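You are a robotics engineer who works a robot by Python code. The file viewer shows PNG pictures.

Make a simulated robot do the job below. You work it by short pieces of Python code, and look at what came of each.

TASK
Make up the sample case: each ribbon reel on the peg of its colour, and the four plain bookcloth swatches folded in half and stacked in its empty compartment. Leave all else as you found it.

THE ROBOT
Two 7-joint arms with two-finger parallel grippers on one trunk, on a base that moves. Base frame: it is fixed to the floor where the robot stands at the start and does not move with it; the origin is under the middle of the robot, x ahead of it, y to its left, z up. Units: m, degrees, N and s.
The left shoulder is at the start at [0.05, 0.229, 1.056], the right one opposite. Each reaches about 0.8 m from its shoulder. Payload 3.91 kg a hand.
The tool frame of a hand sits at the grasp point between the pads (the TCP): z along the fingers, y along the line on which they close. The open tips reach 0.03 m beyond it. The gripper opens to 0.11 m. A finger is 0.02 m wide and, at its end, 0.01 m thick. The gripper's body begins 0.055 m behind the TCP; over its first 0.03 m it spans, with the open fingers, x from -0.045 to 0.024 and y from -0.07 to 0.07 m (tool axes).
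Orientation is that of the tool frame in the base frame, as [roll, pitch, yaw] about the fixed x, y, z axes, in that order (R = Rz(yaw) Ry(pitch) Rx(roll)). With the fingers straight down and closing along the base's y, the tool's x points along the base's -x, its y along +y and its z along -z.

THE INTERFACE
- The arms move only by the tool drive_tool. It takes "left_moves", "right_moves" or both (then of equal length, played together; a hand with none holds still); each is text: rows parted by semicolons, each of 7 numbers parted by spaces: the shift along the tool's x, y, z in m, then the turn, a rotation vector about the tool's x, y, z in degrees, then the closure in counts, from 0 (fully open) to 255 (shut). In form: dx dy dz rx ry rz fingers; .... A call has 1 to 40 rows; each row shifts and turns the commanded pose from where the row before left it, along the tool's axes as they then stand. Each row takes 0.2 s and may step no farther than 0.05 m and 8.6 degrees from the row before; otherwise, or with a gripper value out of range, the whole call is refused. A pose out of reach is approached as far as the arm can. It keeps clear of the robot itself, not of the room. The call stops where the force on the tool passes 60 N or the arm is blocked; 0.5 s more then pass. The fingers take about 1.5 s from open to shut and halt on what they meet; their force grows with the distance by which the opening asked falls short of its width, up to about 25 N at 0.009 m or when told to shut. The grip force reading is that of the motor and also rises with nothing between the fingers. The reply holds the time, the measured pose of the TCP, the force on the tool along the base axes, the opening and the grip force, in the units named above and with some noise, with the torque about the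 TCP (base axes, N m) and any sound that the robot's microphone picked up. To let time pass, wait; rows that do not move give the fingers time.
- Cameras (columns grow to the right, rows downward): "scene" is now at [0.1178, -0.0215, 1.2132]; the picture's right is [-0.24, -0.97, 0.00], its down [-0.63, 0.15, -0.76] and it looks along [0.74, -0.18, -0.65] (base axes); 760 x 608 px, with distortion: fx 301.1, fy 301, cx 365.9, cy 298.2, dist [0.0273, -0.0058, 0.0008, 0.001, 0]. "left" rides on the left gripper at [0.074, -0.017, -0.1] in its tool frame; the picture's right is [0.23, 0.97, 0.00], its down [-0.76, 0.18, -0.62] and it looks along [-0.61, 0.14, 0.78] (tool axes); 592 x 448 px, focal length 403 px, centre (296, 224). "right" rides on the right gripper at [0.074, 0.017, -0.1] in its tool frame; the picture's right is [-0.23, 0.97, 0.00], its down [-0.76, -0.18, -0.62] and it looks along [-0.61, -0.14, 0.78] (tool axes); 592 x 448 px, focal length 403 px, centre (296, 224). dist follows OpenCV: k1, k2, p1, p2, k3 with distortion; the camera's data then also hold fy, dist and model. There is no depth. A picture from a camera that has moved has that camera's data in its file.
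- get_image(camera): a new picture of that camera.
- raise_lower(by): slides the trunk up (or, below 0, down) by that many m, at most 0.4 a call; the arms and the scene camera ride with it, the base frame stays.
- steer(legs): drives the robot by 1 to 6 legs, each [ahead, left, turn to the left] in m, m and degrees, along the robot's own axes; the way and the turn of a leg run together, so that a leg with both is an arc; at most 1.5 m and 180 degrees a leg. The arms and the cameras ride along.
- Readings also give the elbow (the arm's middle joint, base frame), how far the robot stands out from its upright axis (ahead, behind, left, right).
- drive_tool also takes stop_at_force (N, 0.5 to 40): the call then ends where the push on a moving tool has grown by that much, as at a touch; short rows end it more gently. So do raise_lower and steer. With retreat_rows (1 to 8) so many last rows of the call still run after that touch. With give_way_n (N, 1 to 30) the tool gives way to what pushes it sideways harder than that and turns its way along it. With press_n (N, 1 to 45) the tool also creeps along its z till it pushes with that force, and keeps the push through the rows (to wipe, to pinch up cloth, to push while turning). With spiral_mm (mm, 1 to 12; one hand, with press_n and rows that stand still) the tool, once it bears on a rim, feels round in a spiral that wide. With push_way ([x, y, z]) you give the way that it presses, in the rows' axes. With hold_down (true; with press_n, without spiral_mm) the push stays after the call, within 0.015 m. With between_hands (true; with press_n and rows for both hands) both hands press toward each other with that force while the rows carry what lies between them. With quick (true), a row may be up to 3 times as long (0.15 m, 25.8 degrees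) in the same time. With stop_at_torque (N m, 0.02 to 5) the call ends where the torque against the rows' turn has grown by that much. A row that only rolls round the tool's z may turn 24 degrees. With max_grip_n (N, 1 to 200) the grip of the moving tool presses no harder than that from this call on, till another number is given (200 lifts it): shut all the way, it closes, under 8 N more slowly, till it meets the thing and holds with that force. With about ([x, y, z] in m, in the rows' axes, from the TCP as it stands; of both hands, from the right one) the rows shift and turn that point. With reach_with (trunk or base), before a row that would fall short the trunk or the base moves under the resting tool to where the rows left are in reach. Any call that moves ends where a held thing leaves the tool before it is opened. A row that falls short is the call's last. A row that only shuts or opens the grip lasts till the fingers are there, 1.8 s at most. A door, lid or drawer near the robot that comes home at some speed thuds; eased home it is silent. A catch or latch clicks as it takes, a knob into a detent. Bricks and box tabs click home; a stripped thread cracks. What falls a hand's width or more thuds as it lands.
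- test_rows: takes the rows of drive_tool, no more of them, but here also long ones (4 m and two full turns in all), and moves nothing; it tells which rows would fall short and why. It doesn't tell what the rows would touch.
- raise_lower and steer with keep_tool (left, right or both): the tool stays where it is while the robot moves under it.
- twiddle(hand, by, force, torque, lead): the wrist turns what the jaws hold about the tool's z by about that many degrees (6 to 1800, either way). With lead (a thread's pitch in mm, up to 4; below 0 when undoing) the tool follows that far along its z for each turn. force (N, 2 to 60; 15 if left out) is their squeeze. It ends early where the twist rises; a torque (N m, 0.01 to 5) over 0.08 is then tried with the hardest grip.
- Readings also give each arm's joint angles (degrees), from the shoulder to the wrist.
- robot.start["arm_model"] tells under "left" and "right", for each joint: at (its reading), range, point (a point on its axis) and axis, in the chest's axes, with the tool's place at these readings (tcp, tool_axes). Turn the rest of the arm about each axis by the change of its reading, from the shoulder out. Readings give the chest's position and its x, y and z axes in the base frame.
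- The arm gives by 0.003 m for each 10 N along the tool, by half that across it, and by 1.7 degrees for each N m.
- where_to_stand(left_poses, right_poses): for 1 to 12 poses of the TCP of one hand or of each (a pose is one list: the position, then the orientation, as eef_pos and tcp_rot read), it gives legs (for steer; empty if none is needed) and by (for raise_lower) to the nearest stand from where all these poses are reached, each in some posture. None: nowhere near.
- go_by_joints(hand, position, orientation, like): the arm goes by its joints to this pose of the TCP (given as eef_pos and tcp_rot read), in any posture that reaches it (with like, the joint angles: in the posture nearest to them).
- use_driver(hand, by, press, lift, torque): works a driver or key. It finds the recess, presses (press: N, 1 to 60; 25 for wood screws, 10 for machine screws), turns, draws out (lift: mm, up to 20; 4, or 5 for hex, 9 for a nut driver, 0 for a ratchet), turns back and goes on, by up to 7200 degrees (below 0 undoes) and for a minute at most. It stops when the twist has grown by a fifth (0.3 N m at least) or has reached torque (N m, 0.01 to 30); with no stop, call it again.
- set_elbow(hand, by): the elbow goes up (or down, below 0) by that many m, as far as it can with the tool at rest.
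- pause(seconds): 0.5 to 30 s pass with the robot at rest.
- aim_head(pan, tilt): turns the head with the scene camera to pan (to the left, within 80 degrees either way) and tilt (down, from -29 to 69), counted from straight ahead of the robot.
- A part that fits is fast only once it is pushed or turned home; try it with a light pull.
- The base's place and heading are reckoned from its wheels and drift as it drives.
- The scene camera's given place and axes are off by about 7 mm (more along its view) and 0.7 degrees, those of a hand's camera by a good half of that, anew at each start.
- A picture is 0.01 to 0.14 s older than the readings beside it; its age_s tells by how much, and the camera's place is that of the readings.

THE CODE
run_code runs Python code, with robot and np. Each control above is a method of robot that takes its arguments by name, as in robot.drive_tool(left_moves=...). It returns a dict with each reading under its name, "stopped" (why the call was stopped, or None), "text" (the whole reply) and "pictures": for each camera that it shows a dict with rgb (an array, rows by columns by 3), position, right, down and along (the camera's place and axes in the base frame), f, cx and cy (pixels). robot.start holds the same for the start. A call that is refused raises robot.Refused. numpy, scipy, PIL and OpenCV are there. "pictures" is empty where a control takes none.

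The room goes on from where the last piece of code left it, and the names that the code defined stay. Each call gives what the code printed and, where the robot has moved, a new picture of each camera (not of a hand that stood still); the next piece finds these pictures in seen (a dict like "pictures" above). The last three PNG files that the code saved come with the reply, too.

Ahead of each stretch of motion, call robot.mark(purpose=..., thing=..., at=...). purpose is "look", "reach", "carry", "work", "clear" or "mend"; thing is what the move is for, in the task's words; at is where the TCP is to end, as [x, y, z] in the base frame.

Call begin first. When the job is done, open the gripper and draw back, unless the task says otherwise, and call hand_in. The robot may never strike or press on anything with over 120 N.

Request:
begin()

```text
The code runs in /workdir/runs/start0.
clock: 0.0
left_eef_pos: [0.4894, 0.0513, 0.9518]
left_tcp_rot: [-179.6, -0.1, 179.6]
left_ft_force: [0.0, 0.0, 0.0]
left_wrist_torque: [0.0, 0.0, 0.0]
left_gripper_width: 0.1099
left_gripper_force: 0.1
left_joint angles: [80.8, 14.3, -60.7, 83.5, 77.2, -115.1, 63.6]
left_elbow: [0.3522, 0.2889, 1.0168]
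right_eef_pos: [0.3464, -0.2277, 0.9312]
right_tcp_rot: [-179.8, -0.3, -179.5]
right_ft_force: [0.0, 0.0, 0.0]
right_wrist_torque: [0.0, 0.0, 0.0]
right_gripper_width: 0.1099
right_gripper_force: 0.0
right_joint angles: [67.2, 54.8, -49.4, 127.8, -87.0, 115.2, -111.4]
right_elbow: [0.2309, -0.4739, 0.9938]
trunk travel left (down, up): [-0.276, 0.227]
robot x, y, heading: [-0.002, -0.0009, 0.1]
stands out: [0.54, 0.3, 0.36, 0.54]
chest position: [0.0, -0.0001, 1.0561]
chest axes: [[1.0, 0.0, 0.0], [0.0, 1.0, 0.0], [0.0, 0.0, 1.0]]
head pan, tilt: [-13.6, 40.2]
at 0 s; pictures: scene, right, left
```

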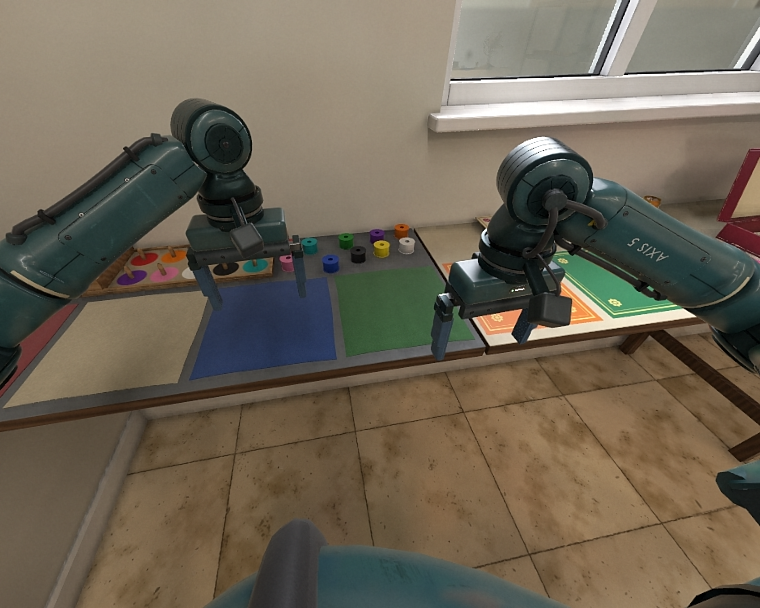

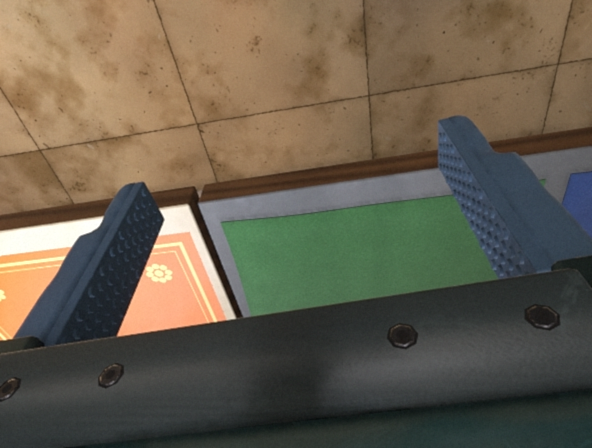

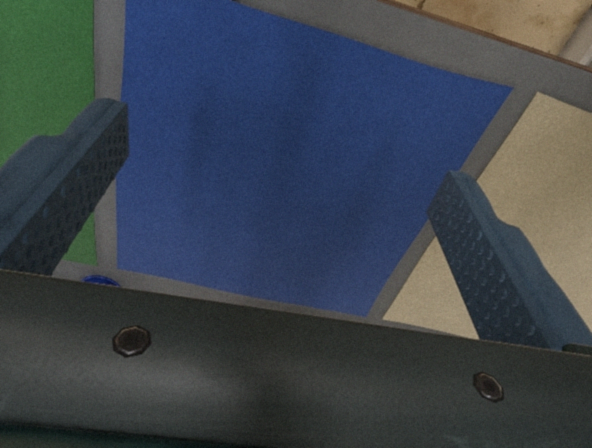

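```python
import json
from PIL import Image
s=robot.start
print(s.keys())
for k,v in s.items():
    if k not in('pictures','text'): print(k,v)
for c,p in s['pictures'].items():
    print(c,{k:(v if k!='rgb' else v.shape) for k,v in p.items()})
im=Image.fromarray(s['pictures']['scene']['rgb'])
im.crop((0,180,460,440)).resize((1610,910),Image.LANCZOS).save('a.png')
im.crop((400,100,760,400)).resize((1260,1050),Image.LANCZOS).save('b.png')
import os; print(os.listdir('.'))
print([m for m in dir(robot) if not m.startswith('_')])
```

```text
dict_keys(['stopped', 'text', 'clock', 'left_eef_pos', 'left_tcp_rot', 'left_ft_force', 'left_wrist_torque', 'left_gripper_width', 'left_gripper_force', 'left_joint angles', 'left_elbow', 'right_eef_pos', 'right_tcp_rot', 'right_ft_force', 'right_wrist_torque', 'right_gripper_width', 'right_gripper_force', 'right_joint angles', 'right_elbow', 'trunk travel left (down, up)', 'robot x, y, heading', 'stands out', 'chest position', 'chest axes', 'head pan, tilt', 'pictures', 'arm_model'])
stopped None
clock 0.0
left_eef_pos [0.4894, 0.0513, 0.9518]
left_tcp_rot [-179.6, -0.1, 179.6]
left_ft_force [0.0, 0.0, 0.0]
left_wrist_torque [0.0, 0.0, 0.0]
left_gripper_width 0.1099
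left_gripper_force 0.1
left_joint angles [80.8, 14.3, -60.7, 83.5, 77.2, -115.1, 63.6]
left_elbow [0.3522, 0.2889, 1.0168]
right_eef_pos [0.3464, -0.2277, 0.9312]
right_tcp_rot [-179.8, -0.3, -179.5]
right_ft_force [0.0, 0.0, 0.0]
right_wrist_torque [0.0, 0.0, 0.0]
right_gripper_width 0.1099
right_gripper_force 0.0
right_joint angles [67.2, 54.8, -49.4, 127.8, -87.0, 115.2, -111.4]
right_elbow [0.2309, -0.4739, 0.9938]
trunk travel left (down, up) [-0.276, 0.227]
robot x, y, heading [-0.002, -0.0009, 0.1]
stands out [0.54, 0.3, 0.36, 0.54]
chest position [0.0, -0.0001, 1.0561]
chest axes [[1.0, 0.0, 0.0], [0.0, 1.0, 0.0], [0.0, 0.0, 1.0]]
head pan, tilt [-13.6, 40.2]
arm_model {'left': {'at': [80.83, 14.34, -60.66, 83.51, 77.24, -115.14, 63.62], 'range': [[-66.0, 170.0], [-23.0, 147.0], [-147.0, 147.0], [2.0, 144.0], [-164.0, 164.0], [-115.0, 115.0], [-172.0, 172.0]], 'point': [[0.05, 0.1646, 0.0], [0.05, 0.229, 0.0], [0.139, 0.252, -0.0144], [0.3523, 0.2889, -0.0389], [0.4088, 0.2178, -0.0018], [0.4899, 0.0524, 0.0857], [0.4898, 0.052, 0.0307]], 'axis': [[0.0, -1.0, 0.0], [0.1594, 0.0, 0.9872], [-0.9565, -0.2476, 0.1544], [-0.0191, -0.4748, -0.8799], [-0.3975, 0.8111, -0.429], [-0.899, -0.438, 0.0048], [0.0023, 0.0062, 1.0]], 'slides': [False, False, False, False, False, False, False], 'tcp': [0.4895, 0.0512, -0.1043], 'tool_axes': [[-1.0, 0.007, 0.0023], [0.007, 1.0, -0.0062], [-0.0023, -0.0062, -1.0]]}, 'right': {'at': [67.16, 54.8, -49.37, 127.8, -86.97, 115.18, -111.41], 'range': [[-66.0, 170.0], [-23.0, 147.0], [-147.0, 147.0], [2.0, 144.0], [-164.0, 164.0], [-115.0, 115.0], [-172.0, 172.0]], 'point': [[0.05, -0.1646, 0.0], [0.05, -0.229, 0.0], [0.0994, -0.305, -0.0208], [0.2312, -0.4736, -0.0622], [0.2809, -0.3999, -0.0209], [0.3474, -0.2272, 0.0651], [0.3471, -0.2273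, 0.0101]], 'axis': [[0.0, -1.0, 0.0], [-0.3881, 0.0, -0.9216], [0.5312, -0.8172, -0.2237], [-0.1959, -0.3754, 0.9059], [0.3257, 0.8465, 0.4212], [-0.934, 0.3572, 0.0043], [-0.0057, -0.0029, -1.0]], 'slides': [False, False, False, False, False, False, False], 'tcp': [0.3463, -0.2277, -0.1249], 'tool_axes': [[-0.9999, -0.0083, 0.0057], [-0.0083, 1.0, -0.0028], [-0.0057, -0.0029, -1.0]]}}
scene {'position': array([ 0.1178, -0.0215,  1.2132]), 'right': array([-0.236 , -0.9718,  0.    ]), 'down': array([-0.6269,  0.1522, -0.7641]), 'along': array([ 0.7425, -0.1803, -0.6451]), 'f': 301.1, 'cx': 365.9, 'cy': 298.2, 'fy': 301.0, 'dist': array([ 0.0273, -0.0058,  0.0008,  0.001 ,  0.    ]), 'model': 'radial', 'age_s': 0.036, 'rgb': (608, 760, 3)}
right {'position': array([ 0.2743, -0.2099,  1.0317]), 'right': array([ 0.2196,  0.9756, -0.0034]), 'down': array([ 0.7668, -0.1705,  0.6188]), 'along': array([ 0.6031, -0.1385, -0.7855]), 'f': 403.3, 'cx': 296.0, 'cy': 224.0, 'age_s': 0.041, 'rgb': (448, 592, 3)}
left {'position': array([0.4151, 0.0344, 1.0527]), 'right': array([-0.2202,  0.9755, -0.0048]), 'down': array([0.7646, 0.1755, 0.6201]), 'along': array([ 0.6058,  0.1329, -0.7845]), 'f': 403.3, 'cx': 296.0, 'cy': 224.0, 'age_s': 0.042, 'rgb': (448, 592, 3)}
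['now.json', '.link', '.new', 'a.png', '.mark', '.shown', 'printed.txt', 'pics', 'b.png']
['Refused', 'start']
at 0 s; pictures: a.png, b.png
```

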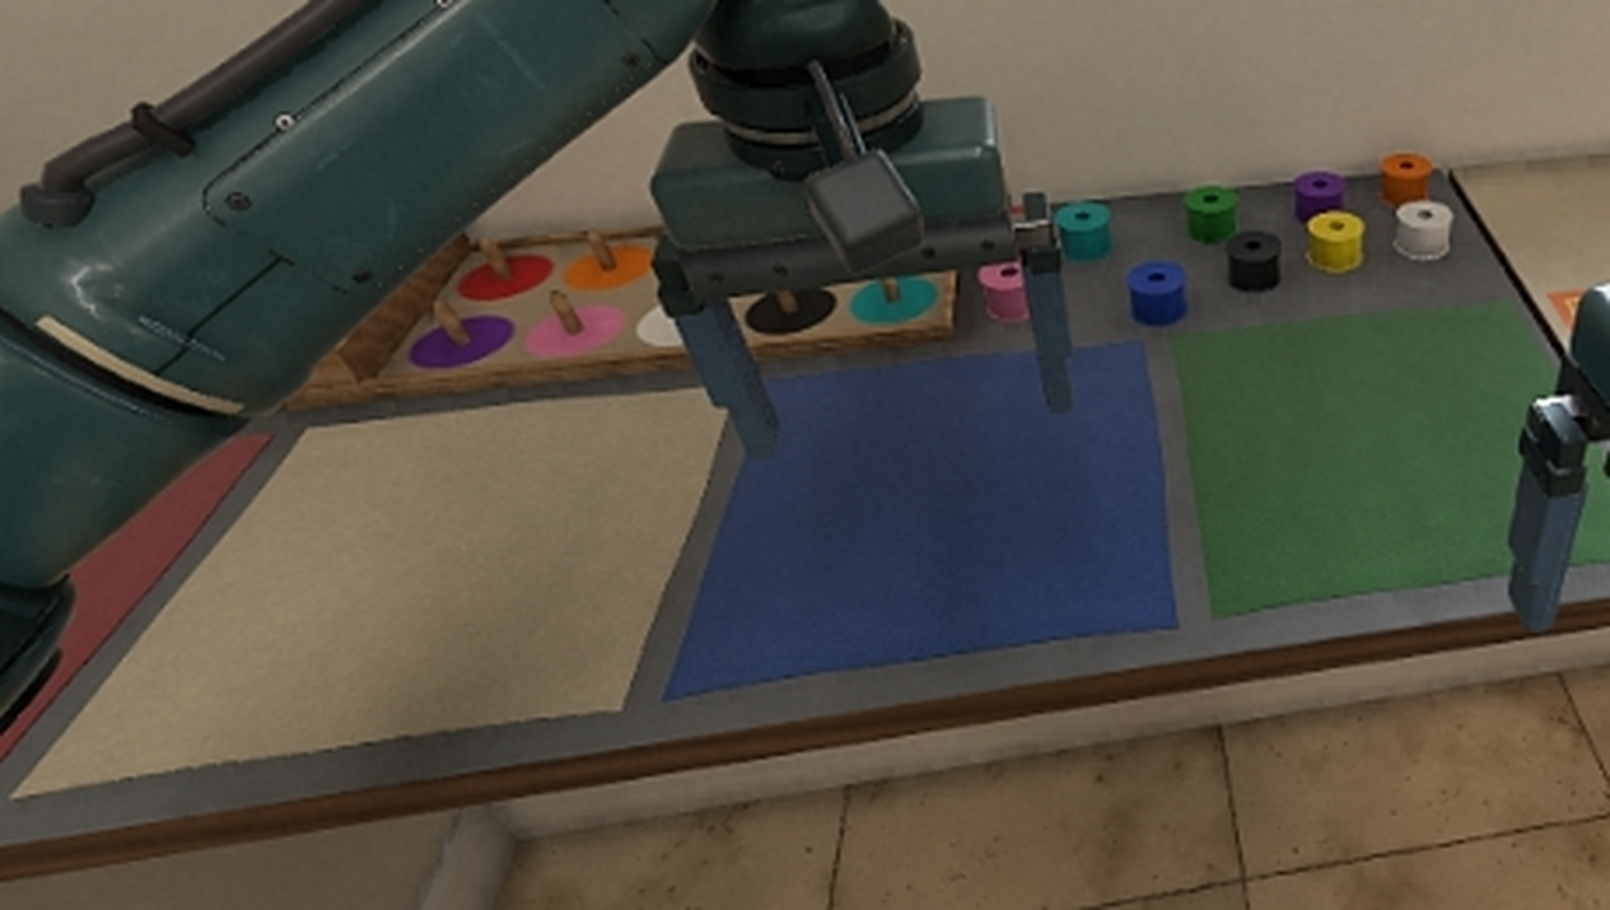

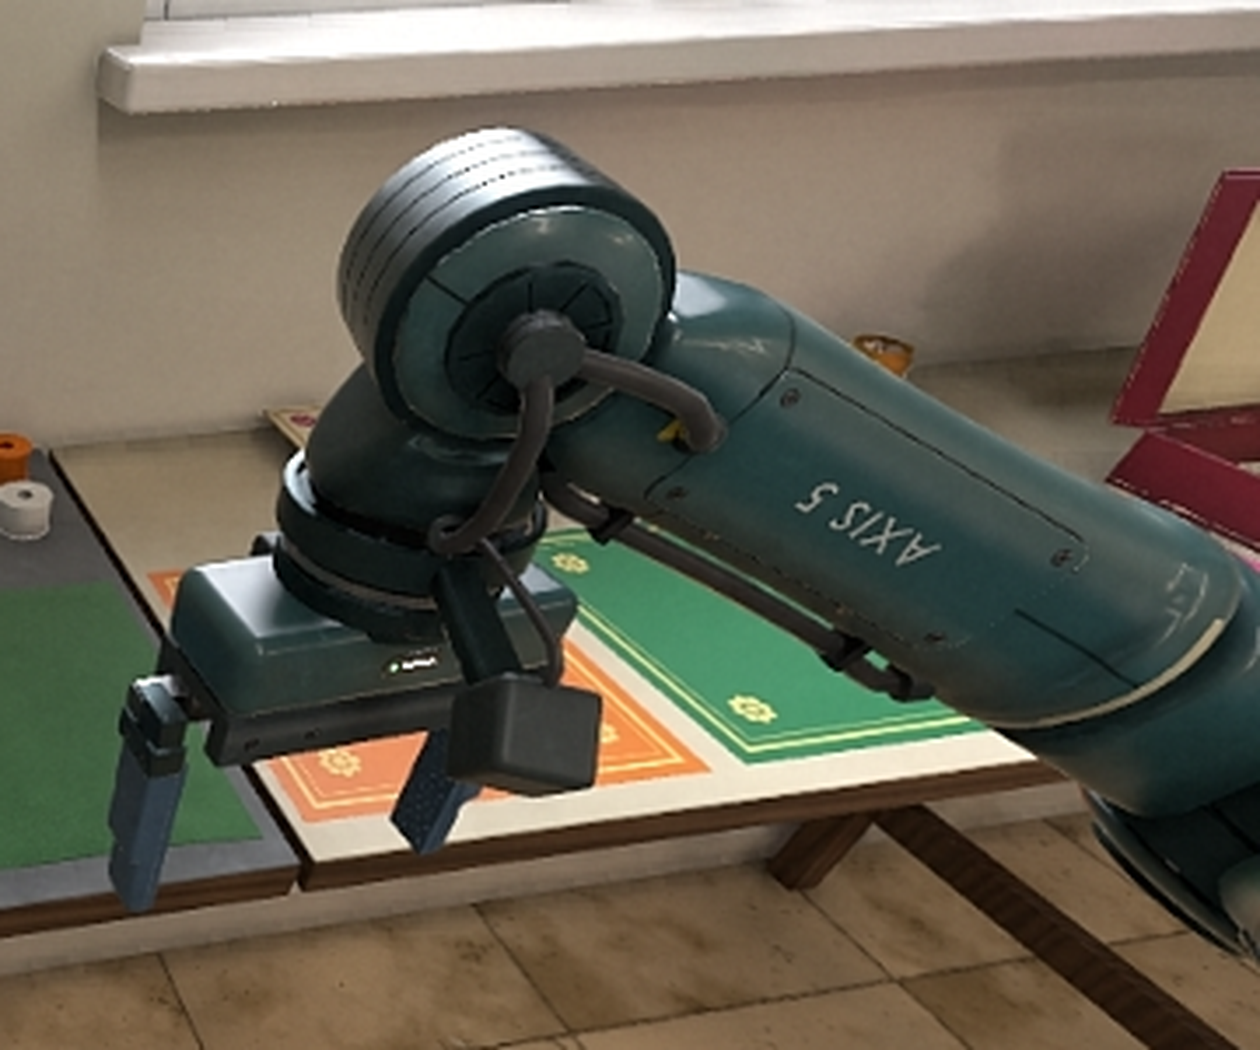

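```python
import cv2
from scipy.spatial.transform import Rotation as Rot
np.set_printoptions(precision=4,suppress=True,linewidth=150)
def ray(p,uv):
    u,v=uv
    if 'dist' in p and p['dist'] is not None and np.any(p['dist']):
        K=np.array([[p['f'],0,p['cx']],[0,p.get('fy',p['f']),p['cy']],[0,0,1]])
        x,y=cv2.undistortPoints(np.array([[[u,v]]],float),K,np.array(p['dist']))[0,0]
    else:
        x,y=(u-p['cx'])/p['f'],(v-p['cy'])/p['f']
    d=np.array(p['along'])+x*np.array(p['right'])+y*np.array(p['down'])
    return np.array(p['position']),d/np.linalg.norm(d)
def onz(p,uv,z):
    o,d=ray(p,uv); return o+d*(z-o[2])/d[2]
def proj(p,P):
    P=np.atleast_2d(np.array(P,float))-p['position']
    c=np.stack([P@p['right'],P@p['down'],P@p['along']],1)
    K=np.array([[p['f'],0,p['cx']],[0,p.get('fy',p['f']),p['cy']],[0,0,1]])
    d=np.array(p['dist']) if 'dist' in p and p['dist'] is not None else np.zeros(5)
    uv=cv2.projectPoints(c,np.zeros(3),np.zeros(3),K,d)[0][:,0]
    return uv[0] if len(uv)==1 else uv
def tri(*obs):
    A=np.zeros((3,3));b=np.zeros(3);rs=[]
    for p,uv in obs:
        o,d=ray(p,uv);M=np.eye(3)-np.outer(d,d);A+=M;b+=M@o;rs.append((o,M))
    X=np.linalg.solve(A,b)
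    return X,[round(float(np.linalg.norm(M@(X-o))),4) for o,M in rs]
def crop(p,box,sc,name,gain=1.0):
    a=p['rgb'] if isinstance(p,dict) else p
    a=np.clip(a.astype(float)*gain,0,255).astype(np.uint8)
    im=Image.fromarray(a).crop(box); im.resize((int(im.width*sc),int(im.height*sc)),Image.BICUBIC).save(name)
P0=s['pictures'];S=P0['scene'];L=P0['left'];Rr=P0['right']
print(tri((S,(190,380)),(L,(513,87))))
print(tri((S,(326.6,278)),(L,(118,268))))
print(tri((S,(177.5,382.5)),(L,(538,92))))
print(tri((S,(475,339.5)),(Rr,(221,221))))
print(tri((S,(346.5,356)),(Rr,(547,180))))
```

```text
(array([0.4756, 0.1927, 0.7859]), [0.0014, 0.0014])
(array([ 0.7059, -0.0681,  0.7866]), [0.0016, 0.0016])
(array([0.4749, 0.2109, 0.7864]), [0.001, 0.001])
(array([ 0.4366, -0.304 ,  0.7985]), [0.0018, 0.0018])
(array([ 0.4632, -0.0694,  0.7849]), [0.0004, 0.0004])
at 0 s; pictures: none, as the robot has not moved
```

```python
ZT=0.785
def c2(x,y): return (x/3.5,180+y/3.5)
for n,uv in dict(cream_nl=(12,797),cream_nr=(622,710),cream_fl=(303,430),blue_nl=(665,700),blue_nr=(1178,627),blue_fr=(1143,343),green_nl=(1212,617),green_fl=(1171,336),green_fr=(1513,303),red_fr=(274,434),tab_fr=(1448,170),tab_n=(0,845),tab_n2=(1500,610),case_nr=(953,340),purple=(463,342),red=(505,277),pink=(575,330),teal=(893,300)).items():
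    print(n,onz(S,c2(*uv),ZT))
robot.mark(purpose="look",thing="sample case and swatches",at=s['left_eef_pos'])
r=robot.aim_head(pan=30,tilt=38)
print(r['text'])
```

```text
cream_nl [0.4913 0.4534 0.785 ]
cream_nr [0.4745 0.2099 0.785 ]
cream_fl [0.7369 0.4413 0.785 ]
blue_nl [0.4755 0.1917 0.785 ]
blue_nr [ 0.4599 -0.0509  0.785 ]
blue_fr [ 0.7058 -0.0674  0.785 ]
green_nl [ 0.4621 -0.0689  0.785 ]
green_fl [ 0.7093 -0.0873  0.785 ]
green_fr [ 0.6911 -0.3323  0.785 ]
red_fr [0.7369 0.4563 0.785 ]
tab_fr [ 0.8943 -0.359   0.785 ]
tab_n [0.4666 0.4442 0.785 ]
tab_n2 [ 0.4318 -0.2139  0.785 ]
case_nr [0.7399 0.0586 0.785 ]
purple [0.8148 0.3787 0.785 ]
red [0.8971 0.3761 0.785 ]
pink [0.8126 0.31   0.785 ]
teal [0.8    0.1001 0.785 ]
clock: 1.5
left_eef_pos: [0.4894, 0.0513, 0.9518]
left_tcp_rot: [-179.6, -0.1, 179.6]
left_ft_force: [0.0, -0.2, 0.1]
left_wrist_torque: [0.02, 0.0, 0.0]
left_gripper_width: 0.1099
left_gripper_force: 0.1
left_joint angles: [80.8, 14.3, -60.7, 83.5, 77.2, -115.1, 63.6]
left_elbow: [0.3522, 0.2889, 1.0168]
right_eef_pos: [0.3464, -0.2277, 0.9312]
right_tcp_rot: [-179.8, -0.3, -179.5]
right_ft_force: [-0.1, 0.1, 0.0]
right_wrist_torque: [-0.01, -0.02, 0.0]
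right_gripper_width: 0.1099
right_gripper_force: 0.0
right_joint angles: [67.2, 54.8, -49.4, 127.8, -87.0, 115.2, -111.4]
right_elbow: [0.2309, -0.4739, 0.9938]
trunk travel left (down, up): [-0.276, 0.227]
robot x, y, heading: [-0.002, -0.0009, 0.1]
stands out: [0.54, 0.3, 0.36, 0.54]
chest position: [0.0, -0.0001, 1.0561]
chest axes: [[1.0, 0.0, 0.0], [0.0, 1.0, 0.0], [0.0, 0.0, 1.0]]
head pan, tilt: [30.1, 38.0]
at 2 s; pictures: scene
```

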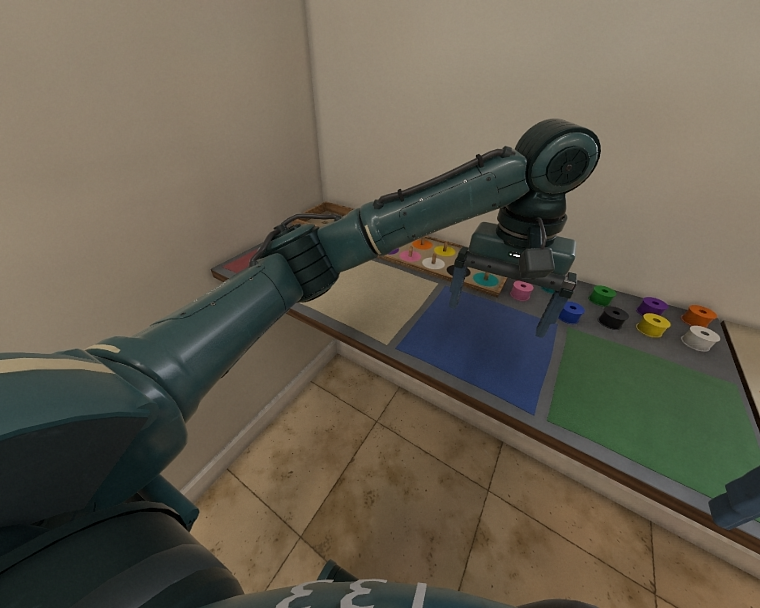

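```python
S1=seen['scene']
crop(S1,(190,180,520,360),4.5,'a.png',1.3)
crop(S1,(480,250,740,370),6,'b.png',1.3)
print('floor corner',onz(S1,(339,354),0), onz(S1,(200,492),0), onz(S1,(560,470),0))
print('table nl',onz(S1,(212,268),ZT),'fl',onz(S1,(325,203),ZT))
print(onz(S,(147,420),0),onz(S,(88,590),0),onz(S,(440,374),0))
```

```text
floor corner [0.9702 0.7096 0.    ] [0.1888 0.7772 0.    ] [ 0.9161 -0.3276  0.    ]
table nl [0.4959 0.7426 0.785 ] fl [1.0299 0.7637 0.785 ]
[0.9639 0.7159 0.    ] [0.4424 0.7221 0.    ] [ 0.8828 -0.5728  0.    ]
at 2 s; pictures: a.png, b.png
```

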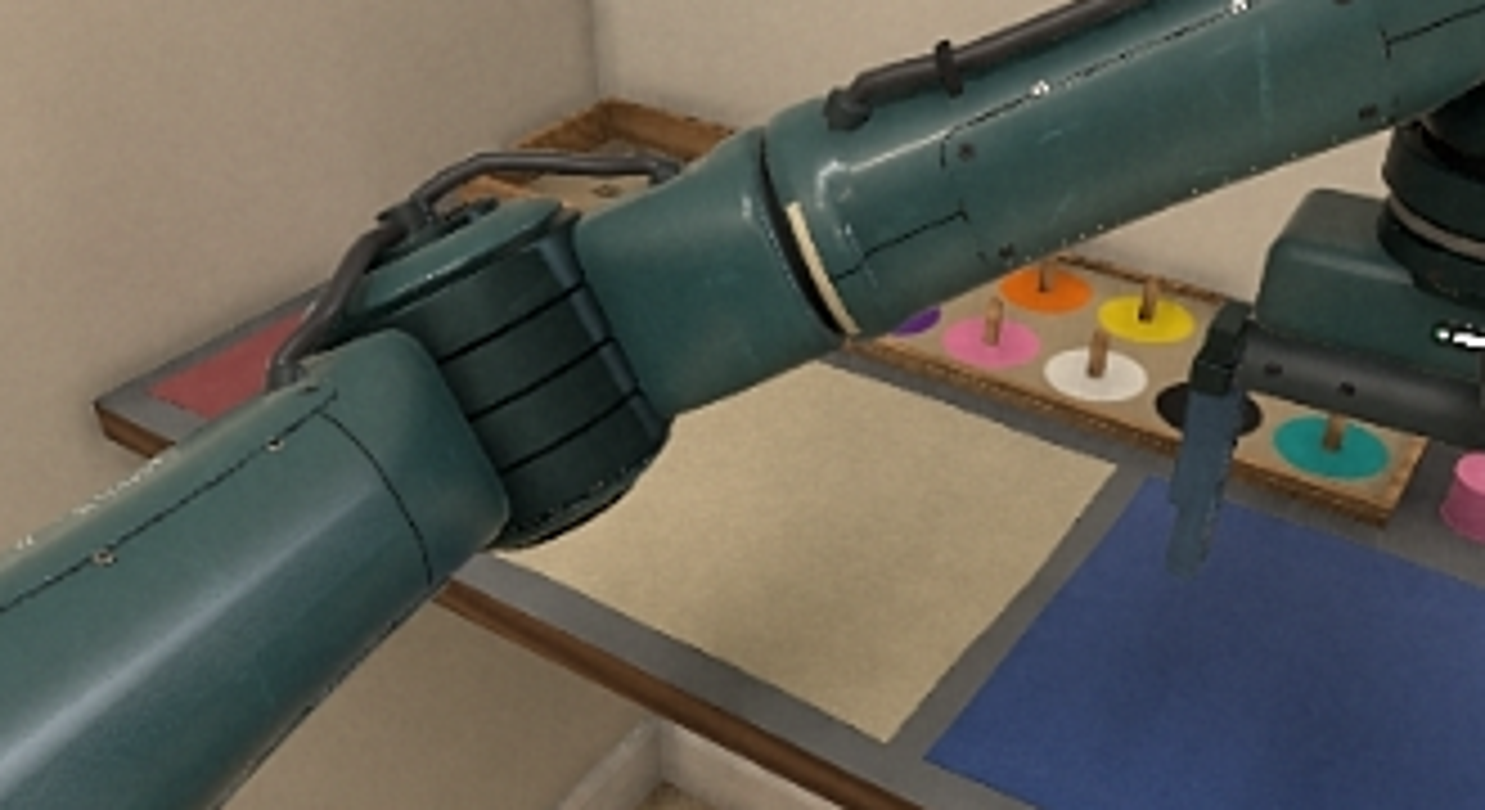

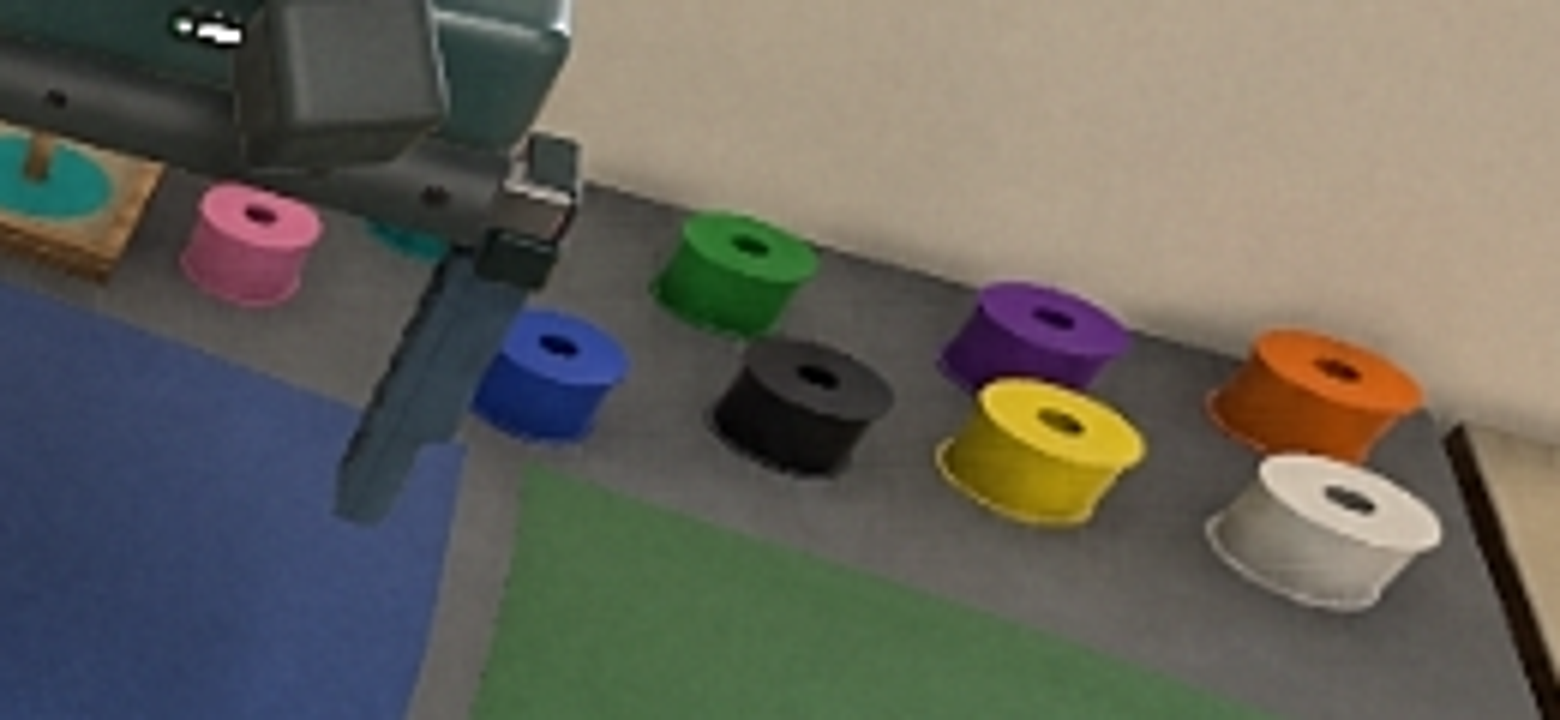

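```python
def cb(x,y): return (480+x/6-0.42,250+y/6-0.42)
def ca(x,y): return (190+x/4.5-0.39,180+y/4.5-0.39)
def c2(x,y): return (x/3.5-0.36,180+y/3.5-0.36)
reel1=dict(pink=(261,214),blue=(559,346),green=(750,245),black=(818,377),purple=(1054,318),yellow=(1060,421),orange=(1339,370),white=(1350,499))
reel0=dict(pink=(1009,272),blue=(1157,277),green=(1211,198),black=(1254,245),purple=(1320,184),yellow=(1336,226),orange=(1406,165),white=(1424,215),teal=(1083,215))
for n in reel0:
    print(n,onz(S,c2(*reel0[n]),ZT+.03), onz(S1,cb(*reel1[n]),ZT+.03) if n in reel1 else '')
print('yellow diam',np.linalg.norm(onz(S,c2(1308,226),ZT+.03)-onz(S,c2(1364,226),ZT+.03)))
for n,uv in dict(pink=(991,343),white=(1096,373),teal=(1332,447),orange=(1046,290),yellow=(1146,319),black=(1208,410)).items(): print('peg',n,onz(S1,ca(*uv),ZT+.012))
print('case far-left top',onz(S1,ca(607,100),ZT+.045),onz(S1,ca(607,100),ZT+.03))
print('red nl',onz(S1,ca(152,391),ZT))
AM=s['arm_model']
def fk(side,q):
    m=AM[side]; R=np.eye(3); t=np.zeros(3); pts=[];axs=[]
    for i in range(7):
        a=np.array(m['axis'][i]);a/=np.linalg.norm(a);p=np.array(m['point'][i])
        pts.append(R@p+t);axs.append(R@a)
        Ri=Rot.from_rotvec(a*np.radians(q[i]-m['at'][i])).as_matrix()
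        t=t+R@(p-Ri@p); R=R@Ri
    return R@np.array(m['tcp'])+t, R@np.array(m['tool_axes']).T, np.array(pts),np.array(axs)
def Rof(rpy): return Rot.from_euler('xyz',rpy,degrees=True).as_matrix()
def rpy(R): return Rot.from_matrix(R).as_euler('xyz',degrees=True)
print(fk('right',AM['right']['at'])[1]); print(Rof(s['right_tcp_rot']))
print(fk('left',AM['left']['at'])[1]); print(Rof(s['left_tcp_rot']))
print(fk('left',[0,0,0,0,0,0,0])[:3]); print(fk('right',[0,0,0,0,0,0,0])[:3])
```

```text
pink [0.7712 0.0156 0.815 ] [0.7753 0.0189 0.815 ]
blue [ 0.7406 -0.0836  0.815 ] [ 0.7422 -0.0799  0.815 ]
green [ 0.8421 -0.1409  0.815 ] [ 0.8428 -0.137   0.815 ]
black [ 0.7663 -0.1582  0.815 ] [ 0.7666 -0.1539  0.815 ]
purple [ 0.8441 -0.2288  0.815 ] [ 0.8444 -0.2247  0.815 ]
yellow [ 0.7783 -0.2232  0.815 ] [ 0.7793 -0.2188  0.815 ]
orange [ 0.8585 -0.3051  0.815 ] [ 0.8567 -0.3007  0.815 ]
white [ 0.7782 -0.2921  0.815 ] [ 0.7788 -0.2886  0.815 ]
teal [ 0.8389 -0.0421  0.815 ] 
yellow diam 0.04159498275796791
peg pink [0.7995 0.306  0.797 ]
peg white [0.798  0.2381 0.797 ]
peg teal [0.7882 0.1001 0.797 ]
peg orange [0.8805 0.3025 0.797 ]
peg yellow [0.8756 0.2337 0.797 ]
peg black [0.7912 0.1692 0.797 ]
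case far-left top [0.9421 0.6971 0.83  ] [0.9744 0.7224 0.815 ]
red nl [0.516  0.7229 0.785 ]
[[-0.9999 -0.0083 -0.0057]
 [-0.0083  1.     -0.0029]
 [ 0.0057 -0.0028 -1.    ]]
[[-0.9999 -0.0087 -0.0052]
 [-0.0087  1.     -0.0035]
 [ 0.0052 -0.0035 -1.    ]]
[[-1.      0.007  -0.0023]
 [ 0.007   1.     -0.0062]
 [ 0.0023 -0.0062 -1.    ]]
[[-1.      0.007  -0.0018]
 [ 0.007   1.     -0.007 ]
 [ 0.0017 -0.007  -1.    ]]
(array([ 0.0499,  0.229 , -0.8   ]), array([[-1.    , -0.0001, -0.0002],
       [-0.0001,  1.    , -0.0001],
       [ 0.0002, -0.0001, -1.    ]]), array([[ 0.05  ,  0.1646,  0.    ],
       [ 0.05  ,  0.229 ,  0.    ],
       [ 0.05  ,  0.229 , -0.093 ],
       [ 0.0699,  0.229 , -0.31  ],
       [ 0.0499,  0.2289, -0.406 ],
       [ 0.0499,  0.229 , -0.61  ],
       [ 0.05  ,  0.2289, -0.665 ]]))
(array([ 0.05  , -0.229 , -0.8001]), array([[-1.    ,  0.0001,  0.0001],
       [ 0.0001,  1.    , -0.    ],
       [-0.0002,  0.    , -1.    ]]), array([[ 0.05  , -0.1646,  0.    ],
       [ 0.05  , -0.229 ,  0.    ],
       [ 0.05  , -0.229 , -0.093 ],
       [ 0.07  , -0.229 , -0.31  ],
       [ 0.0501, -0.229 , -0.406 ],
       [ 0.0501, -0.2289, -0.6101],
       [ 0.05  , -0.229 , -0.6651]]))
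at 2 s; pictures: none, as the robot has not moved
```

```python
from scipy.optimize import least_squares
from scipy.spatial.transform import Slerp
def Rz(a): return Rot.from_euler('z',a,degrees=True).as_matrix()
def Ry(a): return Rot.from_euler('y',a,degrees=True).as_matrix()
def Rx(a): return Rot.from_euler('x',a,degrees=True).as_matrix()
RD=np.diag([1.,-1,-1])  # fingers down, camera on the far (+x) side
def ori(yaw,tilt,roll=0):
    "fingers lean by tilt toward azimuth yaw; roll (about up) turns the camera side from far side: -90 right, 90 left, 180 near"
    return Rz(yaw)@Ry(-tilt)@Rz(roll)@RD
def ik_all(side,p,R,nsw=24):
    "p,R in chest frame; list of (swivel, q, elbow)"
    m=AM[side];lo,hi=np.array(m['range']).T;out=[]
    rng=np.random.default_rng(0)
    for k in range(nsw):
        q0=lo+(hi-lo)*rng.uniform(.15,.85,7)
        def f(q):
            t,Rq,_,_=fk(side,q); return np.r_[(t-p)*10,Rot.from_matrix(Rq@R.T).as_rotvec(),(q-q0)*1e-5]
        o=least_squares(f,q0,bounds=(lo,hi),max_nfev=60)
        if np.linalg.norm(o.fun[:6])<2e-3: out.append((o.x,fk(side,o.x)[2][3]))
    return out
def ik_el(side,p,R,q0,el=None,w=0.02):
    m=AM[side];lo,hi=np.array(m['range']).T;q0=np.clip(np.array(q0,float),lo+1e-3,hi-1e-3)
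    def f(q):
        t,Rq,pts,_=fk(side,q); return np.r_[(t-p)*10,Rot.from_matrix(Rq@R.T).as_rotvec(),(q-q0)*(1e-5 if el is not None else 1e-4),((pts[3]-el)*w if el is not None else [])]
    o=least_squares(f,q0,bounds=(lo,hi),max_nfev=100)
    return o.x,np.linalg.norm(o.fun[:6]),fk(side,o.x)[2][3]
def toChest(p,R,bx,by,bh,cz):
    B=Rz(bh); return B.T@(np.array(p)-[bx,by,cz]),B.T@R
reels={n:onz(S,c2(*reel0[n]),ZT+.03)[:2]+[0,.002] for n in reel0}; reels['red']=np.array([.86,.03])
pegs=dict(purple=(.803,.375),pink=(.7995,.306),white=(.796,.238),black=(.792,.169),teal=(.788,.1),red=(.884,.371),orange=(.88,.3025),yellow=(.876,.234),green=(.872,.165),blue=(.868,.096))
for (bx,by,cz) in [(.25,.25,1.13),(.25,.25,1.2),(.22,.25,1.13)]:
  sh=np.array([bx,by,cz])+Rz(-3.5)@[.05,-.229,0]
  print('stand',bx,by,cz,sh)
  for n,xy in [('r orange',reels['orange']),('r white',reels['white']),('r blue',reels['blue']),('p red',pegs['red']),('p purple',pegs['purple']),('p teal',pegs['teal'])]:
    yaw=np.degrees(np.arctan2(xy[1]-sh[1],xy[0]-sh[0]))
    o=[]
    for yw in(-3.5,yaw/2,yaw):
      for t in (30,38):
        R=ori(yw,t);p=np.r_[xy,ZT+.032]-.009*np.array([np.cos(np.radians(yw)),np.sin(np.radians(yw)),0])
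        o.append(round(np.linalg.norm(p-.19*R[:,2]-sh),3))
    print(n,round(yaw),o)
```

```text
stand 0.25 0.25 1.13 [0.2859 0.0184 1.13  ]
r orange -29 [np.float64(0.584), np.float64(0.57), np.float64(0.576), np.float64(0.56), np.float64(0.572), np.float64(0.555)]
r white -32 [np.float64(0.514), np.float64(0.501), np.float64(0.504), np.float64(0.489), np.float64(0.499), np.float64(0.483)]
r blue -12 [np.float64(0.392), np.float64(0.379), np.float64(0.392), np.float64(0.378), np.float64(0.391), np.float64(0.377)]
p red 31 [np.float64(0.629), np.float64(0.616), np.float64(0.613), np.float64(0.596), np.float64(0.609), np.float64(0.591)]
p purple 35 [np.float64(0.57), np.float64(0.559), np.float64(0.55), np.float64(0.535), np.float64(0.545), np.float64(0.528)]
p teal 9 [np.float64(0.434), np.float64(0.42), np.float64(0.431), np.float64(0.417), np.float64(0.431), np.float64(0.416)]
stand 0.25 0.25 1.2 [0.2859 0.0184 1.2   ]
r orange -29 [np.float64(0.606), np.float64(0.594), np.float64(0.598), np.float64(0.584), np.float64(0.594), np.float64(0.58)]
r white -32 [np.float64(0.538), np.float64(0.528), np.float64(0.529), np.float64(0.517), np.float64(0.525), np.float64(0.511)]
r blue -12 [np.float64(0.424), np.float64(0.414), np.float64(0.423), np.float64(0.413), np.float64(0.422), np.float64(0.412)]
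p red 31 [np.float64(0.649), np.float64(0.638), np.float64(0.633), np.float64(0.619), np.float64(0.629), np.float64(0.614)]
p purple 35 [np.float64(0.592), np.float64(0.583), np.float64(0.573), np.float64(0.56), np.float64(0.568), np.float64(0.554)]
p teal 9 [np.float64(0.463), np.float64(0.452), np.float64(0.46), np.float64(0.449), np.float64(0.46), np.float64(0.448)]
stand 0.22 0.25 1.13 [0.2559 0.0184 1.13  ]
r orange -28 [np.float64(0.608), np.float64(0.594), np.float64(0.601), np.float64(0.585), np.float64(0.598), np.float64(0.58)]
r white -31 [np.float64(0.537), np.float64(0.524), np.float64(0.528), np.float64(0.513), np.float64(0.524), np.float64(0.508)]
r blue -12 [np.float64(0.419), np.float64(0.405), np.float64(0.419), np.float64(0.404), np.float64(0.418), np.float64(0.403)]
p red 29 [np.float64(0.653), np.float64(0.639), np.float64(0.638), np.float64(0.621), np.float64(0.634), np.float64(0.616)]
p purple 33 [np.float64(0.592), np.float64(0.58), np.float64(0.574), np.float64(0.558), np.float64(0.569), np.float64(0.552)]
p teal 9 [np.float64(0.462), np.float64(0.447), np.float64(0.459), np.float64(0.444), np.float64(0.459), np.float64(0.443)]
at 2 s; pictures: none, as the robot has not moved
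```

```python
ST={'r':r}
def upd(x):
    ST['r']=x; return x
def pose(side):
    x=ST['r']; return np.array(x[side+'_eef_pos'],float),Rof(x[side+'_tcp_rot'])
GR={'left':0,'right':0}
def cnt(w): return int(round(np.clip(255*(1-w/0.11),0,255)))
def dense(p0,R0,g0,wps,blend=0.03):
    "wps: dict(p,R,g,v) ; returns dense samples with rounded corners"
    P=[np.array(p0,float)];Rs=[R0];G=[g0];V=[None]
    for w in wps:
        P.append(np.array(w.get('p',P[-1]),float));Rs.append(w.get('R',Rs[-1]));G.append(w.get('g',G[-1]));V.append(w.get('v',.04))
    n=len(P)-1;sl=Slerp(np.arange(n+1),Rot.from_matrix(np.array(Rs)))
    u=np.linspace(0,n,200*n+1);P=np.array(P)
    X=np.stack([np.interp(u,np.arange(n+1),P[:,k]) for k in range(3)],1)
    for i in range(1,n):
        b=wps[i-1].get('b',blend);l0=np.linalg.norm(P[i]-P[i-1]);l1=np.linalg.norm(P[i+1]-P[i])
        if b<=0 or l0<1e-6 or l1<1e-6: continue
        a0=min(.5,b/l0);a1=min(.5,b/l1)
        A=P[i]+(P[i-1]-P[i])*a0;B=P[i]+(P[i+1]-P[i])*a1
        m=(u>=i-a0)&(u<=i+a1);t=np.where(u[m]<i,.5*(u[m]-(i-a0))/a0,.5+.5*(u[m]-i)/a1)[:,None]
        X[m]=(1-t)**2*A+2*t*(1-t)*P[i]+t*t*B
    RR=sl(u);GG=np.interp(u,np.arange(n+1),G);VV=np.array(V[1:])[np.minimum(u[:-1].astype(int),n-1)]
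    c=np.maximum(np.linalg.norm(np.diff(X,axis=0),axis=1)/VV,np.degrees((RR[:-1].inv()*RR[1:]).magnitude())/7.8)
    return X,RR,GG,c
def sample_idx(c,ease=True):
    C=np.r_[0,np.cumsum(c+1e-9)];T=C[-1]
    if ease and T>2.5:
        ta=2.0;N=int(np.ceil(T+ta));t=np.arange(1,N+1.);v=T/(N-ta)
        sN=np.where(t<ta,v*t*t/(2*ta),np.where(t>N-ta,T-v*(N-t)**2/(2*ta),v*(t-ta/2)))
    else:
        N=max(1,int(np.ceil(T)));sN=np.arange(1,N+1)*T/N
    idx=np.clip(np.searchsorted(C,sN),0,len(c));idx[-1]=len(c)
    return idx
def torows(p0,R0,seq):
    out=[];p,R=np.array(p0,float),R0
    for q,Q,g in seq:
        d=R.T@(q-p);rv=np.degrees(Rot.from_matrix(R.T@Q).as_rotvec())
        out.append('%.5f %.5f %.5f %.3f %.3f %.3f %d'%(*d,*rv,int(round(g))));p,R=q,Q
    return out
def plan(left=None,right=None,ease=True,hold=0):
    D={}
    for side,w in(('left',left),('right',right)):
        if w: p0,R0=pose(side);D[side]=(p0,R0,dense(p0,R0,GR[side],w))
    cs=[d[2][3] for d in D.values()]
    same=len({len(c) for c in cs})==1
    if same: idx={k:sample_idx(np.max(cs,0),ease) for k in D}
    else:
        T=max(c.sum() for c in cs);idx={k:sample_idx(d[2][3]*T/max(d[2][3].sum(),1e-9),ease) for k,d in D.items()}
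    out={}
    for k,(p0,R0,(X,RR,GG,c)) in D.items():
        seq=[(X[i],RR[int(i)].as_matrix(),GG[i]) for i in idx[k]];seq+=[seq[-1]]*hold
        out[k]=torows(p0,R0,seq)
    return out
def brief(x,sides=('left','right')):
    print('t',x['clock'],'stopped',x['stopped'],'chest',x['chest position'],'base',x['robot x, y, heading'])
    for k in sides: print(' ',k,x[k+'_eef_pos'],x[k+'_tcp_rot'],'F',x[k+'_ft_force'],'w',x[k+'_gripper_width'],'gf',x[k+'_gripper_force'],'el',x[k+'_elbow'],'q',x[k+'_joint angles'])
    known=set(s.keys())
    ex=[l for l in x['text'].split('\n') if l.split(':')[0] not in known]
    if ex: print('  extra:',ex)
def run(rows,quiet=False,**kw):
    n=len(next(iter(rows.values())))
    for i in range(0,n,40):
        x=upd(robot.drive_tool(**{k+'_moves':'; '.join(v[i:i+40]) for k,v in rows.items()},**kw))
        for k,v in rows.items(): GR[k]=int(v[min(i+40,n)-1].split()[-1])
        if x['stopped']: break
    if not quiet: brief(x,tuple(rows))
    return x
def test(rows):
    x=robot.test_rows(**{k+'_moves':'; '.join(v[:40]) for k,v in rows.items()});print(len(next(iter(rows.values()))),'rows:',x['text'][:700]);return x
def go(left=None,right=None,ease=True,hold=0,**kw): return run(plan(left,right,ease,hold),**kw)
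# left park
RLp=ori(0,50,180);pl=np.array([.36,.30,.06])+.19*RLp[:,2]
q,e,el=ik_el('left',pl,RLp,[40,15,0,110,0,-100,0],np.array([.23,.33,-.21]));print(pl,q,e,el);qL=q
for a in np.linspace(0,1,6):
    t,_,pts,_=fk('left',np.array(AM['left']['at'])*(1-a)+a*q);print(t,pts[3])
test(plan(right=[dict(p=[.40,-.27,.95],R=ori(0,0,80)),dict(p=[.45,-.30,.95],R=ori(-25,0))]))
```

```text
[ 0.5055  0.3    -0.0621] [  38.3412   19.6966    3.6461  123.5911   21.5207 -111.0677    8.412 ] 7.583273186112566e-07 [ 0.2464  0.3347 -0.2163]
[ 0.4895  0.0512 -0.1043] [ 0.3523  0.2889 -0.0389]
[ 0.499   0.057  -0.0941] [ 0.3426  0.2971 -0.0791]
[ 0.5129  0.0846 -0.0801] [ 0.3269  0.306  -0.1178]
[ 0.5248  0.1364 -0.068 ] [ 0.3054  0.3153 -0.1542]
[ 0.5257  0.2105 -0.0618] [ 0.2785  0.325  -0.1873]
[ 0.5055  0.3    -0.0621] [ 0.2464  0.3347 -0.2163]
29 rows: every row is in reach
at 2 s; pictures: scene
```

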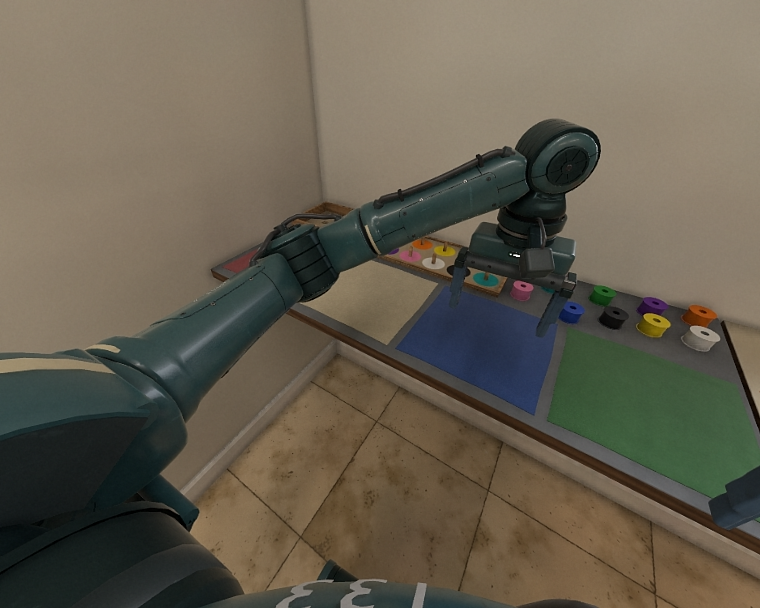

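```python
robot.mark(purpose="reach",thing="blue ribbon reel",at=[0.74,-0.08,0.82])
x=upd(robot.raise_lower(by=0.085));brief(x)
cz=x['chest position'][2]
x=upd(robot.go_by_joints(hand='left',position=[float(pl[0]),float(pl[1]),float(pl[2]+cz)],orientation=[float(a) for a in rpy(RLp)],like=[float(a) for a in qL]));brief(x)
x=go(right=[dict(p=[.40,-.27,.99],R=ori(0,0,80),g=cnt(.085)),dict(p=[.45,-.30,.97],R=ori(-20,0),g=cnt(.062))]);brief(x,('left',))
```

```text
t 3.1 stopped None chest [0.0002, 0.0, 1.1396] base [-0.002, -0.0009, 0.1]
  left [0.4897, 0.0511, 1.0359] [-179.6, -0.1, 179.6] F [0.0, -0.2, 0.1] w 0.1099 gf 0.0 el [0.352, 0.2891, 1.1019] q [81.0, 14.4, -60.8, 83.5, 77.4, -115.1, 63.7]
  right [0.3464, -0.2278, 1.0154] [-179.9, -0.4, -179.5] F [0.0, -0.5, -0.1] w 0.1099 gf 0.0 el [0.2308, -0.4737, 1.0781] q [67.4, 54.9, -49.5, 127.8, -86.8, 115.2, -111.4]
t 5.5 stopped None chest [0.0, -0.0002, 1.1412] base [-0.002, -0.0009, 0.1]
  left [0.5052, 0.3002, 1.0782] [180.0, 49.9, 179.8] F [-0.5, -1.4, -0.3] w 0.1099 gf 0.1 el [0.172, 0.5121, 1.0989] q [65.1, 68.4, -49.0, 123.6, 53.9, -77.0, 49.8]
  right [0.3464, -0.228, 1.0159] [-179.8, -0.3, -179.5] F [-0.2, 0.1, 0.1] w 0.1099 gf 0.0 el [0.231, -0.4742, 1.0801] q [67.3, 54.9, -49.6, 127.8, -87.0, 115.0, -111.5]
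t 11.6 stopped None chest [-0.0, -0.0001, 1.1421] base [-0.002, -0.0009, 0.1]
  right [0.4496, -0.3003, 0.9697] [-179.8, 0.0, -20.2] F [-1.1, 1.4, 1.8] w 0.0637 gf 0.1 el [0.2199, -0.486, 1.1029] q [74.5, 59.3, -67.0, 104.2, -95.2, 101.1, 63.0]
  extra: ["right joints allow a turn about the tool's z of: [110.0, -230.0]"]
t 11.6 stopped None chest [-0.0, -0.0001, 1.1421] base [-0.002, -0.0009, 0.1]
  left [0.5053, 0.3001, 1.0777] [-180.0, 49.8, 179.9] F [-0.9, -1.6, -0.3] w 0.1099 gf 0.0 el [0.1718, 0.5121, 1.0999] q [65.0, 68.4, -49.1, 123.6, 53.8, -76.9, 49.9]
  extra: ["right joints allow a turn about the tool's z of: [110.0, -230.0]"]
at 12 s; pictures: scene, right, left
```

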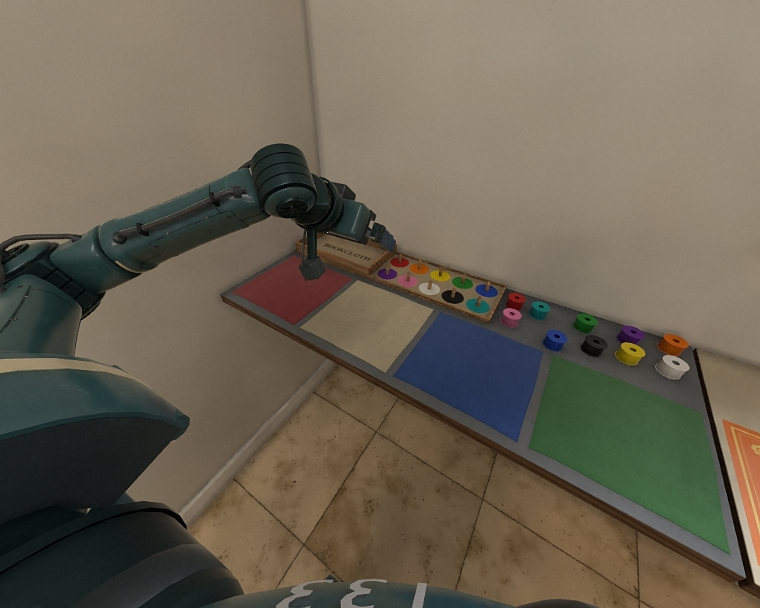

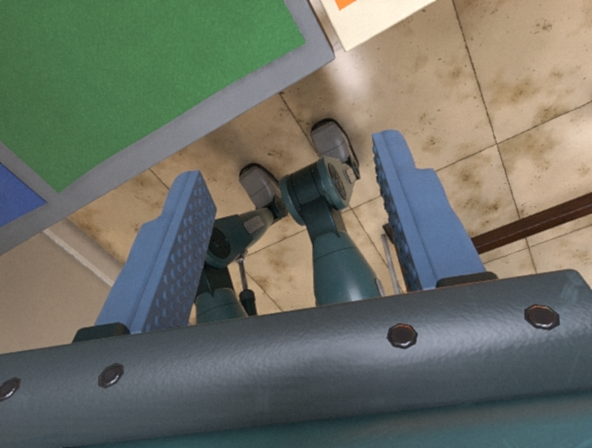

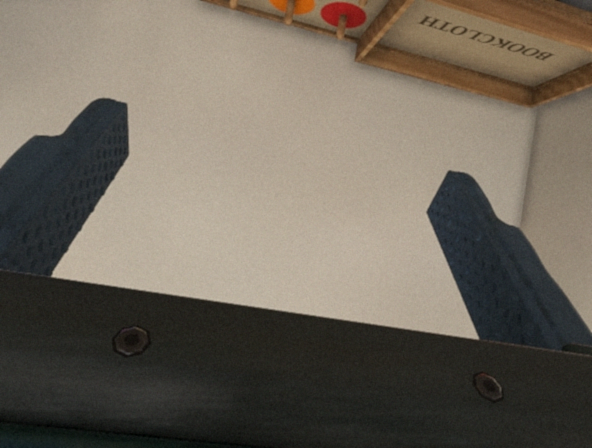

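```python
S2=seen['scene'];R2=seen['right'];L2=seen['left']
crop(S2,(210,210,530,380),5,'a.png',1.3)
crop(R2,(150,90,450,340),4,'b.png',1.3)
crop(L2,(200,0,592,140),4,'c.png',1.3)
def ony(p,uv,y):
    o,d=ray(p,uv); return o+d*(y-o[1])/d[1]
print('toes',onz(R2,(325,122),0.02),onz(R2,(250,166),0.02))
for y in(-.08,-.1,-.12,-.14): print(y,'knee',ony(R2,(315,192),y),'thigh',ony(R2,(345,295),y), 'Lknee',ony(R2,(215,245),-y))
print('table edge',onz(R2,(335,58),ZT),onz(R2,(0,255),ZT))
```

```text
toes [ 0.0723 -0.1426  0.02  ] [0.0749 0.1168 0.02  ]
-0.08 knee [ 0.04   -0.08    0.2742] thigh [-0.0597 -0.08    0.5217] Lknee [0.1649 0.08   0.4823]
-0.1 knee [ 0.0763 -0.1     0.3351] thigh [-0.0158 -0.1     0.5637] Lknee [0.1484 0.1    0.4544]
-0.12 knee [ 0.1125 -0.12    0.396 ] thigh [ 0.0281 -0.12    0.6056] Lknee [0.1318 0.12   0.4265]
-0.14 knee [ 0.1488 -0.14    0.4569] thigh [ 0.072  -0.14    0.6476] Lknee [0.1152 0.14   0.3986]
table edge [ 0.4303 -0.3169  0.785 ] [0.4489 0.0454 0.785 ]
at 12 s; pictures: a.png, b.png, c.png
```

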